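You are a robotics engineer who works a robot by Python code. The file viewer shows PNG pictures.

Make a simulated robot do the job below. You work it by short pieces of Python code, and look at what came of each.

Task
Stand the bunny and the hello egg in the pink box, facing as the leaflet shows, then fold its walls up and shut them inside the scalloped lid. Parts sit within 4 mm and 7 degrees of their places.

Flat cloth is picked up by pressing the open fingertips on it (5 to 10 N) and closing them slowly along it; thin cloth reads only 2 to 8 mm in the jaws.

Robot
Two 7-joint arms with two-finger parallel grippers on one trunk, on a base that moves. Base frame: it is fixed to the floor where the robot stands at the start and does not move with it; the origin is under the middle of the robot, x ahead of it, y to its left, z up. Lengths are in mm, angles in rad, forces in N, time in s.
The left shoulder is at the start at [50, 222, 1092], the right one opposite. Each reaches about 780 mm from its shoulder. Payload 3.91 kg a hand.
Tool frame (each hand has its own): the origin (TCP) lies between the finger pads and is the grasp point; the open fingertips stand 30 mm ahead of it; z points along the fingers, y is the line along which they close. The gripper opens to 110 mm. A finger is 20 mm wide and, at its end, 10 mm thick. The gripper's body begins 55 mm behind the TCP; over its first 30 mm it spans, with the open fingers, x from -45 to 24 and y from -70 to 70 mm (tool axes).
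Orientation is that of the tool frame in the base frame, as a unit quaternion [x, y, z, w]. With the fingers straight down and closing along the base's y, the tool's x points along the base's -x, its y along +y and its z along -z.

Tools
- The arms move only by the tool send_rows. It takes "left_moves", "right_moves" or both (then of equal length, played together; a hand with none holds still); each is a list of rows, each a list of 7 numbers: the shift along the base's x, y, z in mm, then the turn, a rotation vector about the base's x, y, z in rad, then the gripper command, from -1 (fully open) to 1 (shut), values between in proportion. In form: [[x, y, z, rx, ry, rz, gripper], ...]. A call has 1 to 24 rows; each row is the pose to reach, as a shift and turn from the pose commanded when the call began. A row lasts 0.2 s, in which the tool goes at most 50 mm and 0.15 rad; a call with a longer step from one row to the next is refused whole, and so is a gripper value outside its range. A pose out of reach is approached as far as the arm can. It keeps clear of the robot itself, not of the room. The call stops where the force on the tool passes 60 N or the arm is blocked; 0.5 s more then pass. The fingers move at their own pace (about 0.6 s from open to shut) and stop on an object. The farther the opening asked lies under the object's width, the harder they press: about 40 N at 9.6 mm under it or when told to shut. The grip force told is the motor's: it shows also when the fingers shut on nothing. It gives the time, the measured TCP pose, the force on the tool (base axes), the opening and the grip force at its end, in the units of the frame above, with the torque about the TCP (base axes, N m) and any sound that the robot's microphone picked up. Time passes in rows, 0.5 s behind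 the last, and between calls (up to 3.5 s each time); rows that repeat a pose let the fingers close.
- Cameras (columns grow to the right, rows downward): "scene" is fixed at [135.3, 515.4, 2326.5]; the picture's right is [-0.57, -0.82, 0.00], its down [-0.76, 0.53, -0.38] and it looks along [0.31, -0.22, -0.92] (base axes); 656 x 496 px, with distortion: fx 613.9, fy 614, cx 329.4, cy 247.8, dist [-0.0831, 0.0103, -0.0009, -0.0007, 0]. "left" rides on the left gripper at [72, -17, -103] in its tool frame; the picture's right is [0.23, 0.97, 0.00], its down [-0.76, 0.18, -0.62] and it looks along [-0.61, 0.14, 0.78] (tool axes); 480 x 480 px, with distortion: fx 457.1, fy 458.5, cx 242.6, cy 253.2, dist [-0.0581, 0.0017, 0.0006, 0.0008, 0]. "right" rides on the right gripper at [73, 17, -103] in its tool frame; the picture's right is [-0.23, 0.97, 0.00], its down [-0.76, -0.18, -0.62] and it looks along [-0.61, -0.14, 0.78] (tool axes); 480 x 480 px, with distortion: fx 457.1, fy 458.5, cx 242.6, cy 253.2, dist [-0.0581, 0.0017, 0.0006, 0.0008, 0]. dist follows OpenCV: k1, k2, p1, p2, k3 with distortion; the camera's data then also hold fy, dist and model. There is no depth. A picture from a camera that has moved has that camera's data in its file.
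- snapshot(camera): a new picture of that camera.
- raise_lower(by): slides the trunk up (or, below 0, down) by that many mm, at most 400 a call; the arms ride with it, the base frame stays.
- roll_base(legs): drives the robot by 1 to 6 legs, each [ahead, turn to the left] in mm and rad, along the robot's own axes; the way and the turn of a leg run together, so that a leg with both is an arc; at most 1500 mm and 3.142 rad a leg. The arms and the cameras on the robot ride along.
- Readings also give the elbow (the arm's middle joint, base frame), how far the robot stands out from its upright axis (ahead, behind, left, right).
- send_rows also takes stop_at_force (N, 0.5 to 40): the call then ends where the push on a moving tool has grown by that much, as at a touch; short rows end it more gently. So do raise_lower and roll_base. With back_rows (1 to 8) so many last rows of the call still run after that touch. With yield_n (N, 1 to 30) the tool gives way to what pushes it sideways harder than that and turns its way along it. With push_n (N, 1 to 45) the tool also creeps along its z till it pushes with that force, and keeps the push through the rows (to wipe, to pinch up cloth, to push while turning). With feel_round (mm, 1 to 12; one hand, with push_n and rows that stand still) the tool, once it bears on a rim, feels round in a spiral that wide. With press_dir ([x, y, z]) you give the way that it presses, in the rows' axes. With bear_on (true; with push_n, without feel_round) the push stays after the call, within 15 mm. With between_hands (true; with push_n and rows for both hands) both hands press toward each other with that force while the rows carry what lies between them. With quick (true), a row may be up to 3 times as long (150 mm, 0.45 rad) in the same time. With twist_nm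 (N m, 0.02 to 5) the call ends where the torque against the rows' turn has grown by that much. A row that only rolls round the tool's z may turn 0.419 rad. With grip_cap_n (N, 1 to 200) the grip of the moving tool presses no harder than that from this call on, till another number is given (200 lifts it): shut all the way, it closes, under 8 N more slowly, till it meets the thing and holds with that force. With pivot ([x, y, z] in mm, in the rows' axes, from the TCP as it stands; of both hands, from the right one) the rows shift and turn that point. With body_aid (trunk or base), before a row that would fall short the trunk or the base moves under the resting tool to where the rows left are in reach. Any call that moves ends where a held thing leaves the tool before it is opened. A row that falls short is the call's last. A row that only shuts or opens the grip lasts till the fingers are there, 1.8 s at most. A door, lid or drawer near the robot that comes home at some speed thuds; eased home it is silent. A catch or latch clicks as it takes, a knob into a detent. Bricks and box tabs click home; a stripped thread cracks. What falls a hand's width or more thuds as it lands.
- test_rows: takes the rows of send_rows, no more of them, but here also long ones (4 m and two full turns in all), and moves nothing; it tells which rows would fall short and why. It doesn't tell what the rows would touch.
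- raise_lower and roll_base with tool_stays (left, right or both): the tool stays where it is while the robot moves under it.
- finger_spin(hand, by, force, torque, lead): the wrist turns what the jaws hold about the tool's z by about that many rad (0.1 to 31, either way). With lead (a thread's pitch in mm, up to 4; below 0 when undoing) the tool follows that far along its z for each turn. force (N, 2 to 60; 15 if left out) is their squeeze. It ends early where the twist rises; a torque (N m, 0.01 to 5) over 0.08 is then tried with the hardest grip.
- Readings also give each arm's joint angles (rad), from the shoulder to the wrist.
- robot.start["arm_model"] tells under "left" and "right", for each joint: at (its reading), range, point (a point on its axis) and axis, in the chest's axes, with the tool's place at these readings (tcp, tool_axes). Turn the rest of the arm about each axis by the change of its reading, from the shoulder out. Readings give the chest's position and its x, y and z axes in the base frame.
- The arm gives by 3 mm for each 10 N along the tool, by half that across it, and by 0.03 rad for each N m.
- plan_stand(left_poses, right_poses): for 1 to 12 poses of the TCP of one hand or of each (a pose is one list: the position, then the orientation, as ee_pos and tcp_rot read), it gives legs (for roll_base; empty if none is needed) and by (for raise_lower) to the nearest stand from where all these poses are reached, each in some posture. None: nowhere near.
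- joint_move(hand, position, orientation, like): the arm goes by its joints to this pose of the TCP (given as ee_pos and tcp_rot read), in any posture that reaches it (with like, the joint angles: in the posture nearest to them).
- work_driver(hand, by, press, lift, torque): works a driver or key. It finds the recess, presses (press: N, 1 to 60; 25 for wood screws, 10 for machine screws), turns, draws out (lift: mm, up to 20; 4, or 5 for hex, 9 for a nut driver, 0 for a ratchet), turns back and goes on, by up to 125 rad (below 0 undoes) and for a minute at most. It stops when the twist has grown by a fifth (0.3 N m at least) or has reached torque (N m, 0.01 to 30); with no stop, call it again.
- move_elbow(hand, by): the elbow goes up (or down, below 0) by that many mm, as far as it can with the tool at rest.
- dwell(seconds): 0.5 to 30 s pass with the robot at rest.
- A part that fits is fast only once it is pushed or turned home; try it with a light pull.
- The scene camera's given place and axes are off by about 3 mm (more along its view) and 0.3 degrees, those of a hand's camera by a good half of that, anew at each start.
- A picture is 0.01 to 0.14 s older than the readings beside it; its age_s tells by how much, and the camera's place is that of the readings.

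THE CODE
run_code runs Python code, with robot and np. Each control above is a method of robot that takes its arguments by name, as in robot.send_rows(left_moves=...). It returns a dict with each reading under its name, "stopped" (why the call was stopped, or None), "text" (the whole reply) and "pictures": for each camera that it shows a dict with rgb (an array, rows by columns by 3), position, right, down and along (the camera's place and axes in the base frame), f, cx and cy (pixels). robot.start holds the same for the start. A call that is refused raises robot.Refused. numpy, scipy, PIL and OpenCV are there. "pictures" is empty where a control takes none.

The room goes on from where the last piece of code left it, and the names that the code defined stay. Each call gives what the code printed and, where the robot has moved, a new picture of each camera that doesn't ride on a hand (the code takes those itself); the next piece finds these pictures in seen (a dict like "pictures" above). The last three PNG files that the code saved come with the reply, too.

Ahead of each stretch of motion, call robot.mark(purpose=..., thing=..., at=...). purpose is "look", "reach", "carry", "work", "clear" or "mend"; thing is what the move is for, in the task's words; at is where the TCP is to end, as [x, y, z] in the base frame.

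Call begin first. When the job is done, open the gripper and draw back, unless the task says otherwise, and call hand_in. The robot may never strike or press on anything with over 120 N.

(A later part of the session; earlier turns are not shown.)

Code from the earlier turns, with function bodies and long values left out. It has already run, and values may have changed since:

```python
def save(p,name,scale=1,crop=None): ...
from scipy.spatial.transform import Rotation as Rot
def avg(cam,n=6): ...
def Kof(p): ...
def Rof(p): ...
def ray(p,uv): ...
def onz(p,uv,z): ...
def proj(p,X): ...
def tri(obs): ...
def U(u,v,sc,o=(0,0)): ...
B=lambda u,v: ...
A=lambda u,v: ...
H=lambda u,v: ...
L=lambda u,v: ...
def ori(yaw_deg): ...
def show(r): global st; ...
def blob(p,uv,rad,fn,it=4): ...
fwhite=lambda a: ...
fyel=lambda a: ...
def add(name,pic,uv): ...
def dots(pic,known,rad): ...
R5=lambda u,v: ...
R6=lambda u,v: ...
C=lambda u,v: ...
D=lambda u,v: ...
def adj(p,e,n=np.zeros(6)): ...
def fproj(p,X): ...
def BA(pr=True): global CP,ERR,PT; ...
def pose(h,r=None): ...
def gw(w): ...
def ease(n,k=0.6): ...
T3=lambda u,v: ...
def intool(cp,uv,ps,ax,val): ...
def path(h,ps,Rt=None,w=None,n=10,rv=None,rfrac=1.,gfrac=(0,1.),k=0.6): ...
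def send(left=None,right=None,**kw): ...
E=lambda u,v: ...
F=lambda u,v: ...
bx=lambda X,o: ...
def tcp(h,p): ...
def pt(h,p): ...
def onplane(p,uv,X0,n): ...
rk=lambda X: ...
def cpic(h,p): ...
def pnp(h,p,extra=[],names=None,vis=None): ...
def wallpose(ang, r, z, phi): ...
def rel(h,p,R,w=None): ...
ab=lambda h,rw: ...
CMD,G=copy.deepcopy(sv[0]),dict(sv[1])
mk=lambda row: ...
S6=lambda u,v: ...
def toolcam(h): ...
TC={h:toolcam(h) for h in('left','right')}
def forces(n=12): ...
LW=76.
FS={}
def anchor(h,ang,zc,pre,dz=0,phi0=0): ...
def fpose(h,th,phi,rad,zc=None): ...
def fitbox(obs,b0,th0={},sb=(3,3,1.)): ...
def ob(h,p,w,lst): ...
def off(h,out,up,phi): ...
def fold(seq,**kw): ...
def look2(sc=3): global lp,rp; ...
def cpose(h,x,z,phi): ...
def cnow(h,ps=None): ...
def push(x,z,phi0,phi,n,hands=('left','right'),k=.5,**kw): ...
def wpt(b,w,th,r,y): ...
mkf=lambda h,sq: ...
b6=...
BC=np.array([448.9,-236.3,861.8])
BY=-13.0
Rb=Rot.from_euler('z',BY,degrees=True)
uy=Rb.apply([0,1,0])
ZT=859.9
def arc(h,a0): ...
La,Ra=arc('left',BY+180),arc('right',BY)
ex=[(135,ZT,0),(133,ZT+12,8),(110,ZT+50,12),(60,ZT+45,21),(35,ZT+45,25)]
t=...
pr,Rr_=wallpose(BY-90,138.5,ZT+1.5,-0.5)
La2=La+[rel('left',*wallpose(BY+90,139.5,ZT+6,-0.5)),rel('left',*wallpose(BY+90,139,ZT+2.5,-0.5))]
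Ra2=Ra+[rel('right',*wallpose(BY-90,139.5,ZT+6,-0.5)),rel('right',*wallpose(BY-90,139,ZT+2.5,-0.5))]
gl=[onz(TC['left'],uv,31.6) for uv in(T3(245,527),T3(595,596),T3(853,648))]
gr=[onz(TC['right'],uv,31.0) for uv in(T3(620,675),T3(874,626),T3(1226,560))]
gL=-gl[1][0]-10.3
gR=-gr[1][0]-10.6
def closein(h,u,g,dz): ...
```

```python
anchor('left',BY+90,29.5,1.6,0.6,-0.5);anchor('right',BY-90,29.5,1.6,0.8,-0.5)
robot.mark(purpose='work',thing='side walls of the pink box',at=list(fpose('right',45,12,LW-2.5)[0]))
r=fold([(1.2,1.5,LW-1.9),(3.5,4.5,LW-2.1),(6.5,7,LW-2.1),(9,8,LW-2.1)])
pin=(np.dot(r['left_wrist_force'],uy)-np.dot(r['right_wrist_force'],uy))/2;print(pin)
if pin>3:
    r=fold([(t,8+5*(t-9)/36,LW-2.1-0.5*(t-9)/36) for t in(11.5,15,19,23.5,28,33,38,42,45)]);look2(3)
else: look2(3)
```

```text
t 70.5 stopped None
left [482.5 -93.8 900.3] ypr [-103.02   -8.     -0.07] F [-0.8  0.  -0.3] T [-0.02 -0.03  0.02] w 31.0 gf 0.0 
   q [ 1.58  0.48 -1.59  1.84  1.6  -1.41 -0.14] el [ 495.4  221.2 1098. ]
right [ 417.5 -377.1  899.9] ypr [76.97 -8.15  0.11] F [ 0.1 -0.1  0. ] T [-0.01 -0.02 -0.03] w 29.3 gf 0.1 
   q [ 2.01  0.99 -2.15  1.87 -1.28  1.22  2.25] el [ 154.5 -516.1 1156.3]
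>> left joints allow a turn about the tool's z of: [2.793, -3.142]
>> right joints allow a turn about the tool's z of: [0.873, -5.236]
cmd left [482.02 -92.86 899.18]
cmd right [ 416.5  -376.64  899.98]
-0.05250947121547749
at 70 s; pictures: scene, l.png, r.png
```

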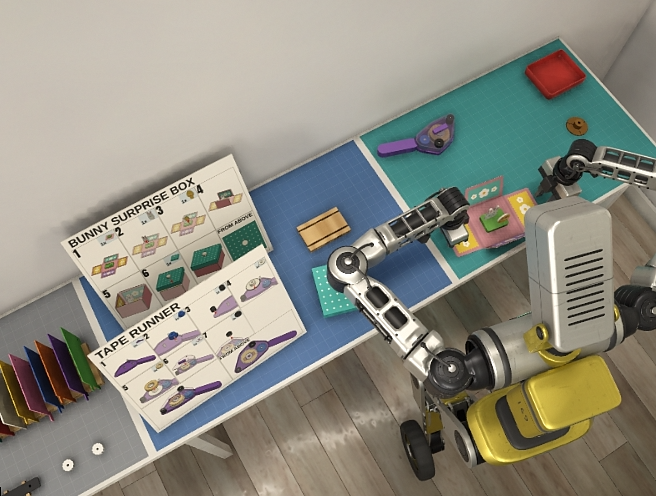

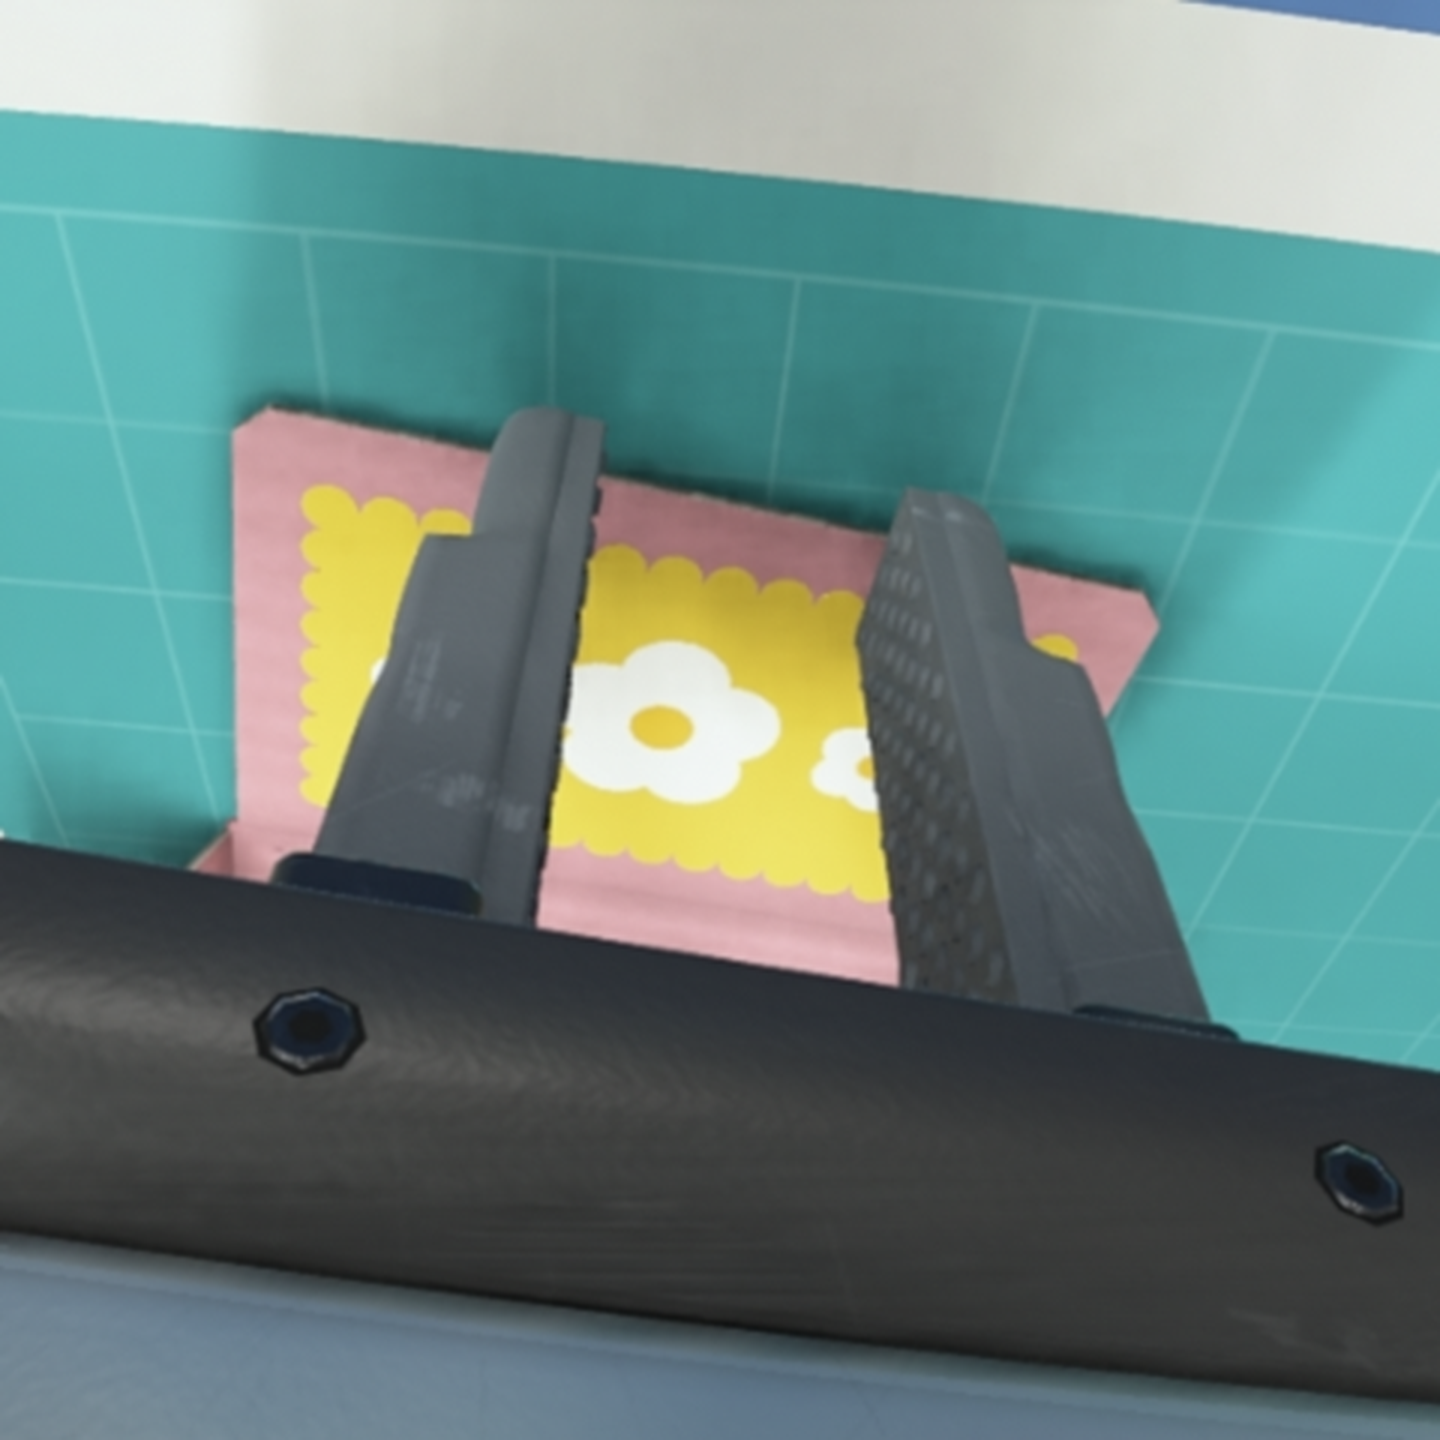

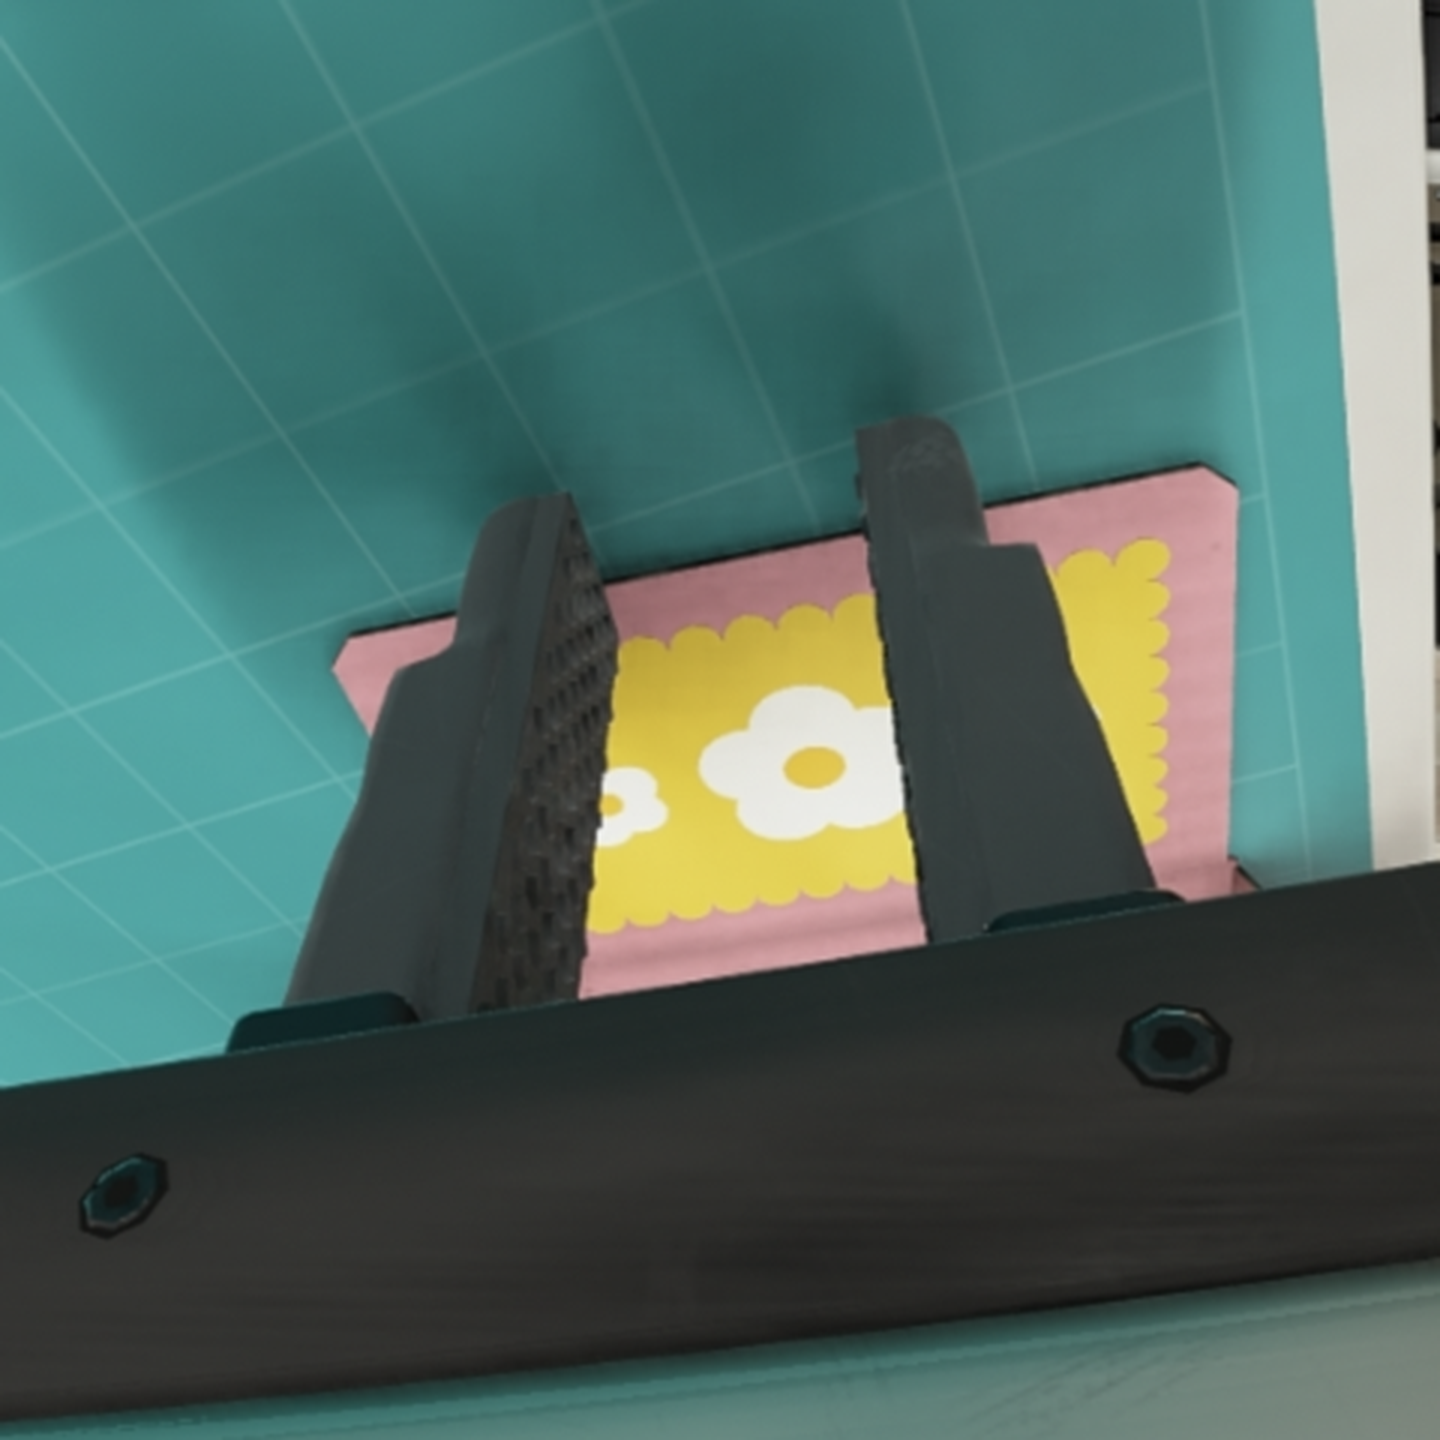

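```python
b7,th7=fitbox(ob('left',lp,'l',[(135.1,52.2,T3(270,408)),(131,56.5,T3(232,433)),(135.1,-52.2,T3(1143,593)),(131,-56.5,T3(1159,626)),(97,0,T3(661,727)),(59.2,57.8,T3(238,823))])+ob('right',rp,'r',[(135.1,-52.2,T3(1200,467)),(131,-56.5,T3(1239,490)),(135.1,52.2,T3(349,638)),(131,56.5,T3(331,668)),(97,0,T3(814,767)),(59.2,-57.8,T3(1229,857))]),b6)
print(bx([b7[0],b7[1],0],BC));print([bx(FS[h]['hinge'],BC) for h in FS])
```

```text
box [ 450.1  -231.75  -13.17] {'l': np.float64(0.92), 'r': np.float64(0.59)} maxres 1.847539497405207
[   0.15    4.71 -861.8 ]
[array([ 0.  , 60.21, -2.  ]), array([ -0.  , -57.03,  -1.2 ])]
at 70 s; pictures: none, as the robot has not moved
```

```python
for h in FS: FS[h]['hinge']=FS[h]['hinge']+3.1*uy
sq=[(2,10,6),(4.5,6,3),(4.5,2,0),(3.5,-.5,-.5),(1.5,-.7,-.5),(-0.4,-.7,-.5),(-1.5,-.7,-.5)]
robot.mark(purpose='mend',thing='side walls of the pink box',at=list(fpose('right',0,0,LW)[0]))
r=send(left=[off('left',*a) for a in sq],right=[off('right',*a) for a in sq]);look2(6)
```

```text
t 72.2 stopped None
left [481.7 -91.2 891. ] ypr [-102.91    0.81   -0.09] F [0.8 5.5 1.3] T [ 0.15 -0.09 -0.04] w 31.0 gf 0.0 
   q [ 1.61  0.39 -1.66  1.78  1.59 -1.5  -0.11] el [ 498.1  193.9 1102.2]
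right [ 416.9 -372.4  890.4] ypr [76.93  0.73 -0.  ] F [-0.3 -4.9  1.3] T [-0.14  0.02  0.01] w 29.3 gf 0.0 
   q [ 2.01  0.89 -2.18  1.89 -1.4   1.25  2.39] el [ 180.5 -505.2 1169.1]
>> left joints allow a turn about the tool's z of: [2.793, -3.142]
>> right joints allow a turn about the tool's z of: [0.698, -5.411]
cmd left [482.09 -92.53 888.69]
cmd right [ 417.82 -370.93  889.49]
at 72 s; pictures: scene, l.png, r.png
```

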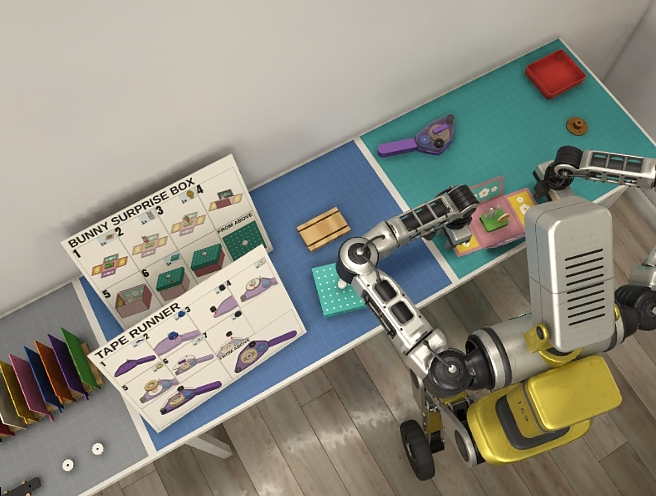

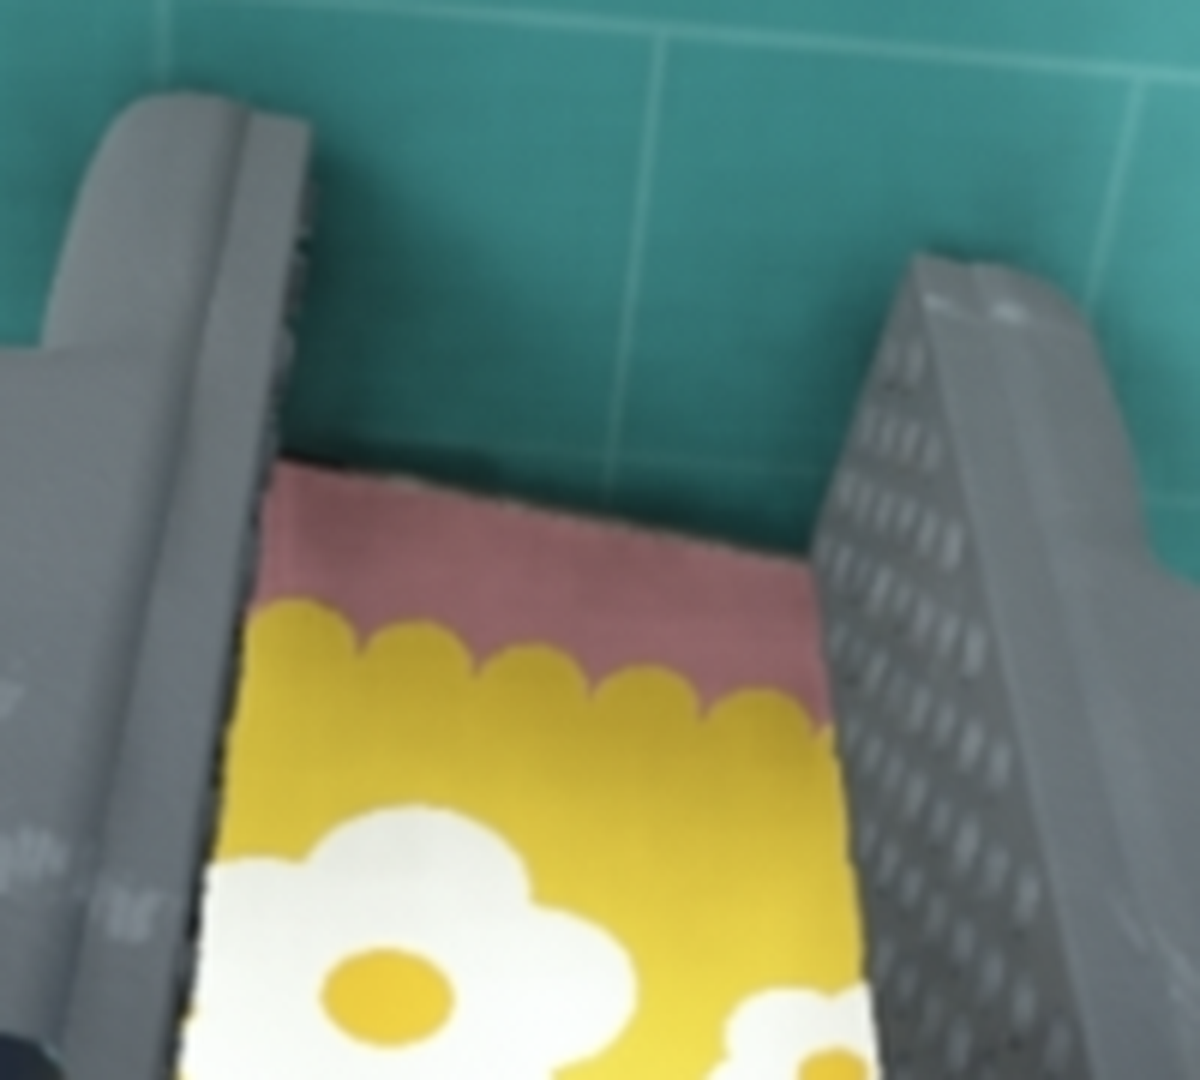

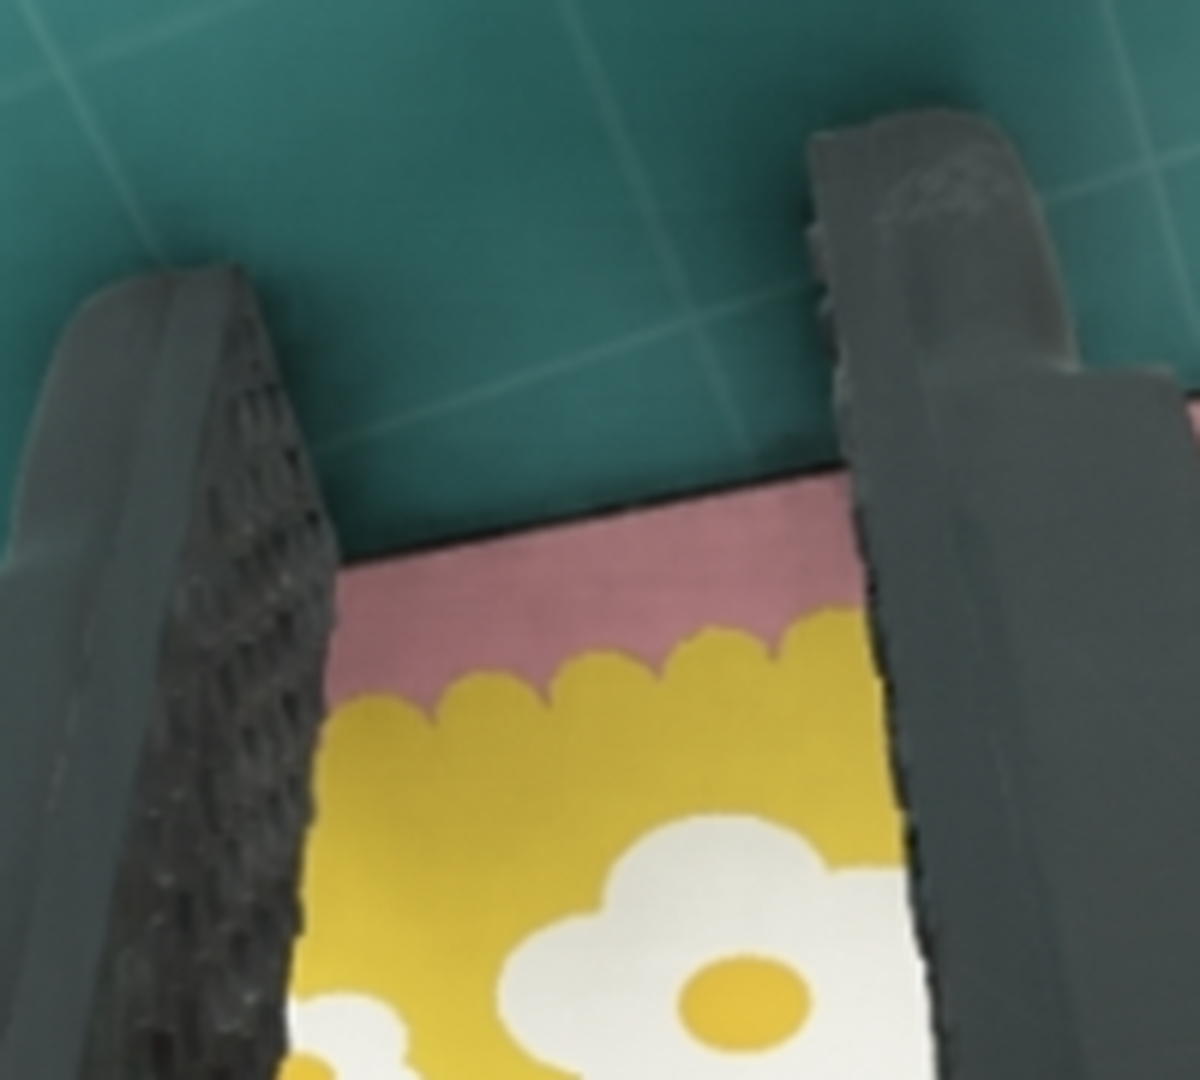

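```python
FS['left']['zc']=28.4;FS['right']['zc']=29.1
robot.mark(purpose='work',thing='side walls of the pink box',at=list(fpose('right',45,12,LW-2.5)[0]))
r=fold([(2,0.3,LW-1.6),(4,1.5,LW-1.8),(6.5,3.2,LW-1.8),(9,5,LW-1.8)])
pin=(np.dot(r['left_wrist_force'],uy)-np.dot(r['right_wrist_force'],uy))/2;print(pin)
if pin>2.5:
    r=fold([(t,5+9*(t-9)/36,LW-1.8-0.8*(t-9)/36) for t in(11.5,15,19,23.5,28,33,38,42,45)]);look2(3)
else: look2(3)
```

```text
t 73.4 stopped None
left [482.5 -90.7 899.9] ypr [-102.84   -4.33   -0.08] F [1.3 4.1 0.4] T [ 0.07 -0.03 -0.06] w 31.0 gf 0.0 
   q [ 1.6   0.46 -1.62  1.83  1.6  -1.45 -0.13] el [ 495.8  212.6 1100.2]
right [ 416.8 -373.5  900. ] ypr [76.84 -4.67 -0.2 ] F [-0.4 -4.  -0.3] T [-0.1   0.04  0.01] w 29.3 gf 0.0 
   q [ 2.01  0.95 -2.15  1.88 -1.33  1.24  2.32] el [ 163.2 -512.1 1159.7]
>> left joints allow a turn about the tool's z of: [2.793, -3.142]
>> right joints allow a turn about the tool's z of: [0.698, -5.236]
cmd left [482.43 -91.08 898.83]
cmd right [ 417.47 -372.44  900.33]
4.137407158572487
t 75.6 stopped None
left [ 478.6 -109.3  939.6] ypr [-102.98  -13.51   -0.18] F [-0.5  0.7 -0.3] T [ 0.   -0.02  0.01] w 31.0 gf 0.0 
   q [ 1.61  0.49 -1.52  1.84  1.66 -1.4  -0.15] el [ 494.   222.3 1105.5]
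right [ 421.7 -356.6  939.4] ypr [ 76.96 -14.27   0.24] F [-1.2  0.3  0.9] T [-0.01  0.03 -0.01] w 29.3 gf 0.1 
   q [ 2.03  1.   -2.06  1.86 -1.17  1.26  2.24] el [ 150.  -518.8 1165.2]
>> left joints allow a turn about the tool's z of: [2.793, -3.142]
>> right joints allow a turn about the tool's z of: [0.873, -5.236]
cmd left [ 478.55 -107.89  936.84]
cmd right [ 421.33 -355.74  938.32]
at 76 s; pictures: scene, l.png, r.png
```

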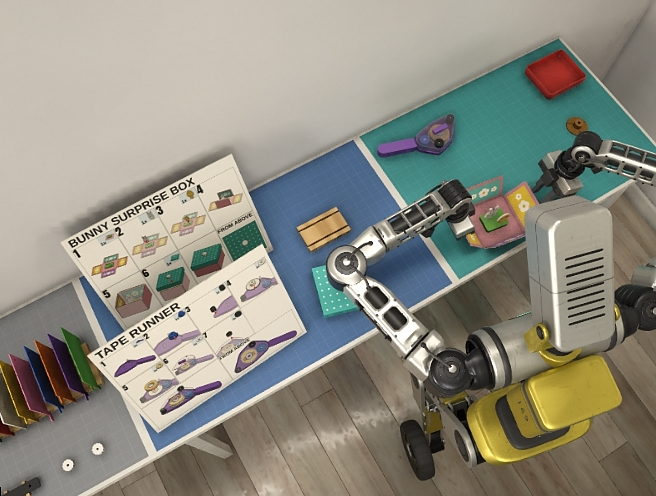

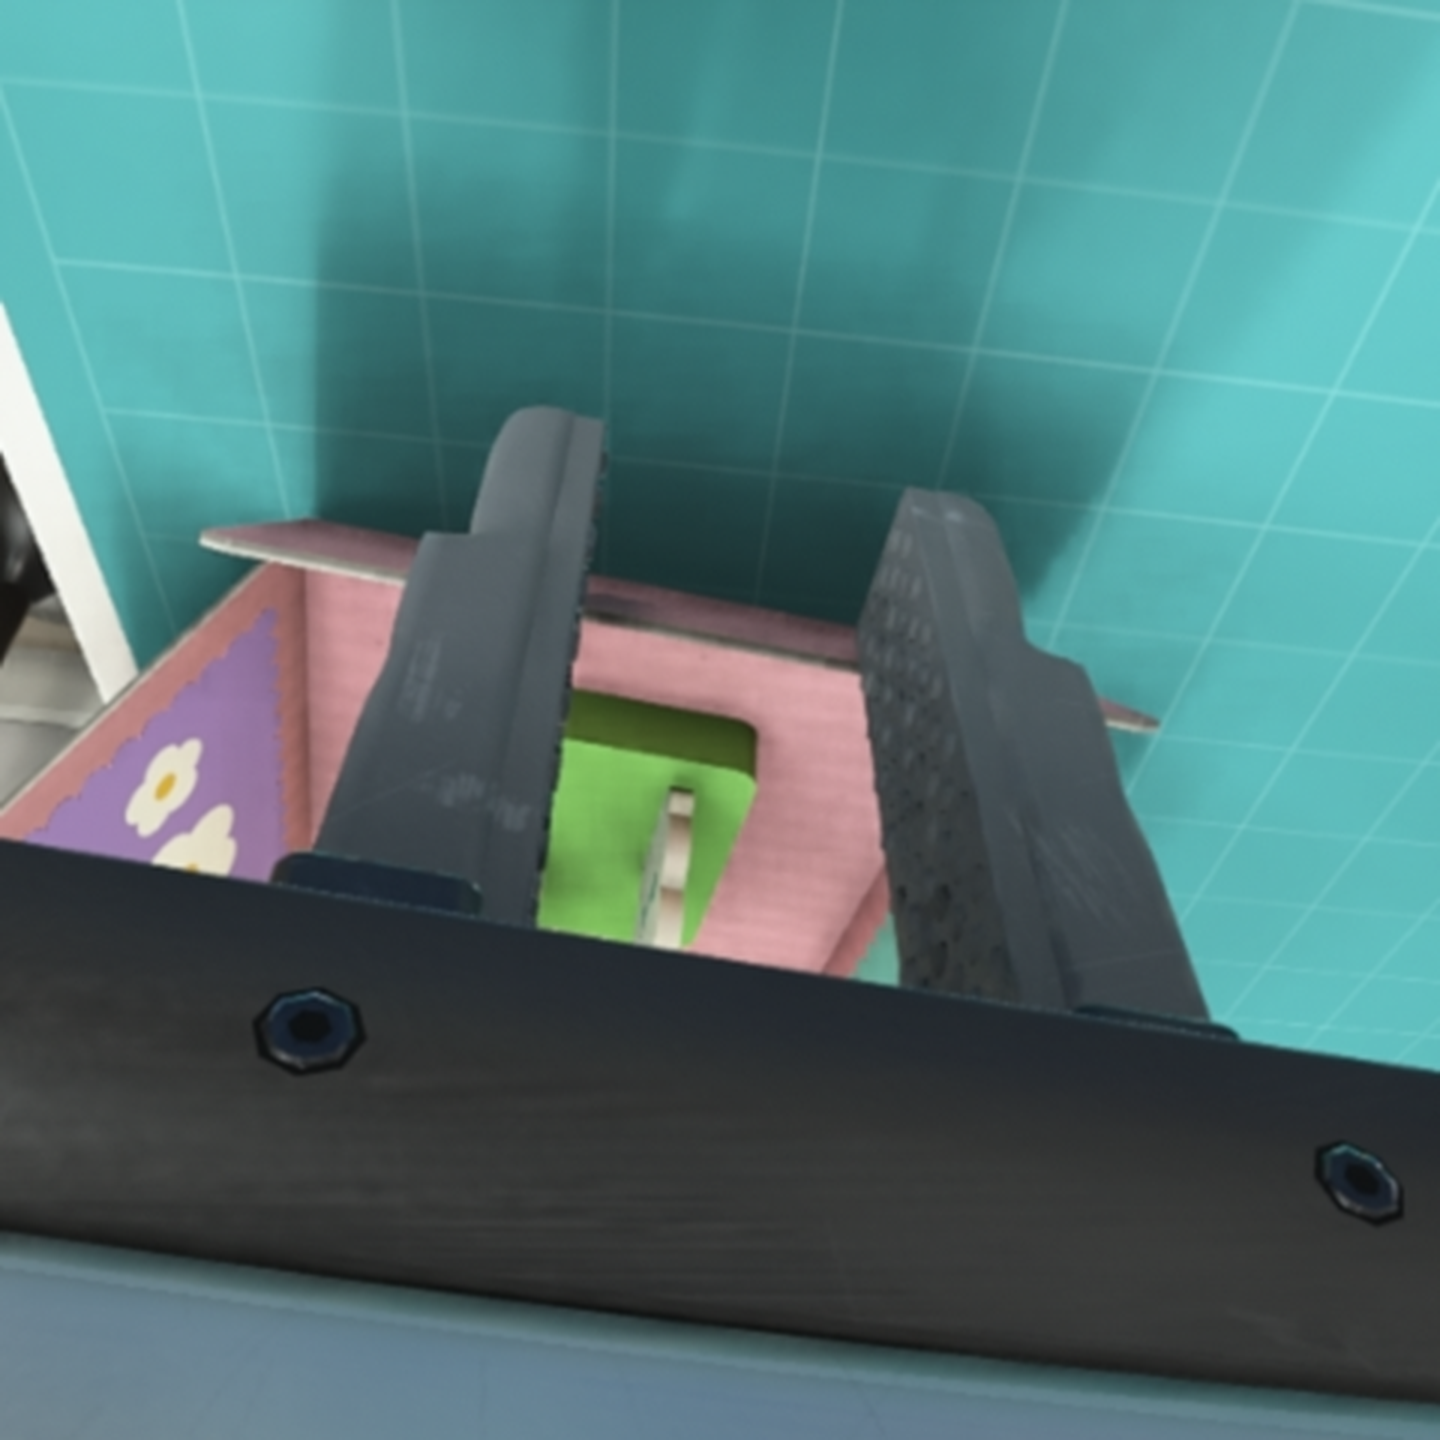

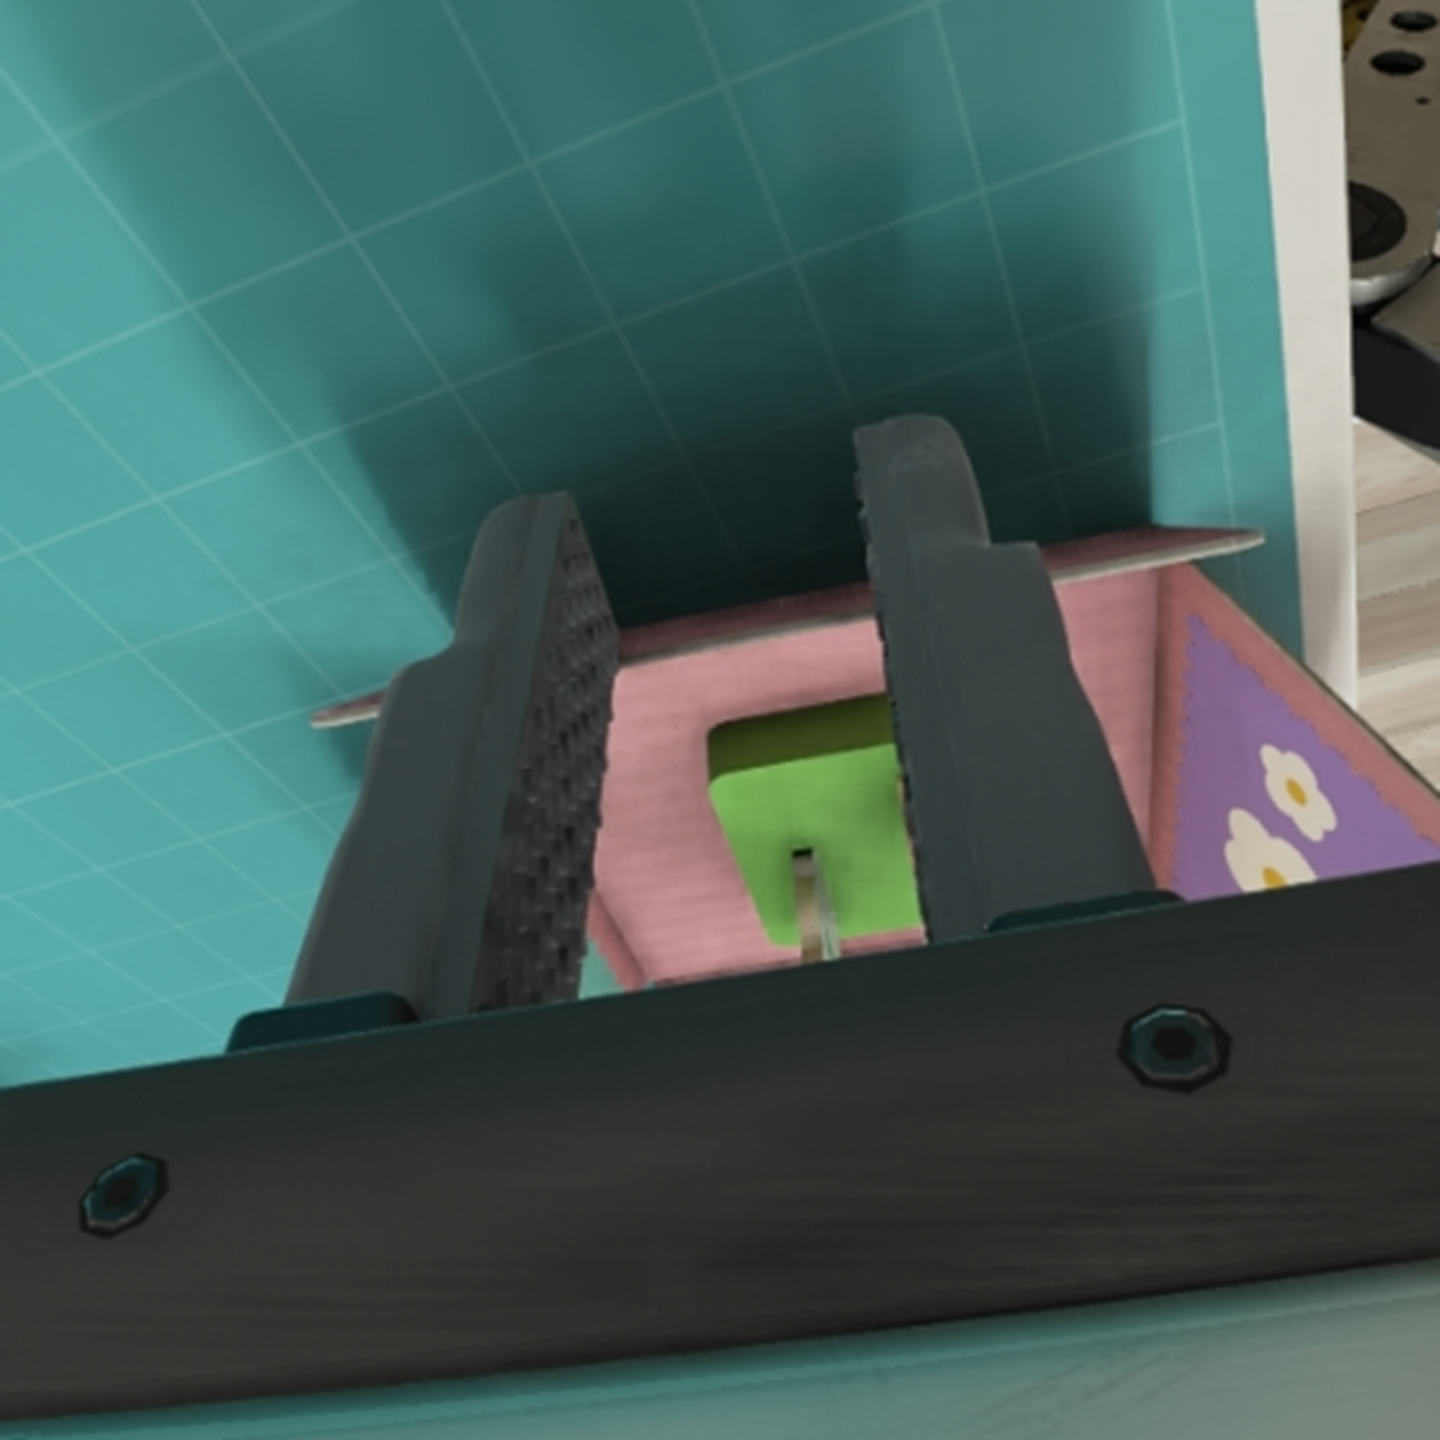

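```python
b8,th8=fitbox(ob('left',lp,'l',[(-131,56.5,T3(199,534)),(-131,-56.5,T3(1162,718)),(-59.2,57.8,T3(309,518))])+ob('left',lp,'p',[(97,-30,T3(165,787))])+ob('right',rp,'r',[(-131,-56.5,T3(1264,532)),(-131,56.5,T3(309,716)),(-59.2,-57.8,T3(1153,524))])+ob('right',rp,'p',[(97,30,T3(1297,792))]),b7,{'l':48,'r':48,'p':68.3})
mid=(FS['left']['hinge']+FS['right']['hinge'])/2;d=np.dot(np.array([b8[0],b8[1],0])-mid,uy);print(d,cnow('left'),cnow('right'))
for h in FS: FS[h]['hinge']=FS[h]['hinge']+d*uy
def sqf(xe): return [(46,50,15),(37,49,16),(26,47,18),(14,45.5,20),(2,45,22),(xe*.4,45,24),(xe*.7,45,25),(xe*.9,45,25),(xe,45,25)]
t=robot.test_rows(left_moves=mkf('left',sqf(-20)),right_moves=mkf('right',sqf(-25.5)));print(t['text'])
if 'every row' in t['text'] and abs(d)<5:
    robot.mark(purpose='work',thing='side walls of the pink box',at=list(cpose('right',-25.5,45,25)[0]))
    r=send(left=mkf('left',sqf(-20)),right=mkf('right',sqf(-25.5)));look2(3)
```

```text
box [ 449.49 -231.62  -13.03] {'l': np.float64(48.23), 'p': np.float64(67.85), 'r': np.float64(46.55)} maxres 1.358337704688637
-0.0009671959901047968 [51.51 50.35] [51.68 51.03]
every row is in reach
t 77.7 stopped None
left [ 463.5 -174.4  929.2] ypr [-102.91  -25.02   -0.3 ] F [-0.1  0.8  0.1] T [ 0.   -0.02  0.  ] w 31.0 gf 0.0 
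   q [ 1.53  0.39 -1.49  1.78  1.6  -1.21 -0.12] el [ 494.3  189.5 1079. ]
right [ 437.9 -286.7  929.7] ypr [ 76.99 -25.19  -0.26] F [-0.6 -2.   2.6] T [-0.03 -0.03 -0.03] w 29.3 gf 0.1 
   q [ 1.95  0.93 -2.02  1.9  -1.06  1.05  2.29] el [ 175.3 -508.5 1154.1]
>> left joints allow a turn about the tool's z of: [2.793, -3.142]
>> right joints allow a turn about the tool's z of: [0.873, -5.411]
cmd left [ 463.53 -172.92  927.76]
cmd right [ 437.61 -285.19  928.56]
at 78 s; pictures: scene, l.png, r.png
```

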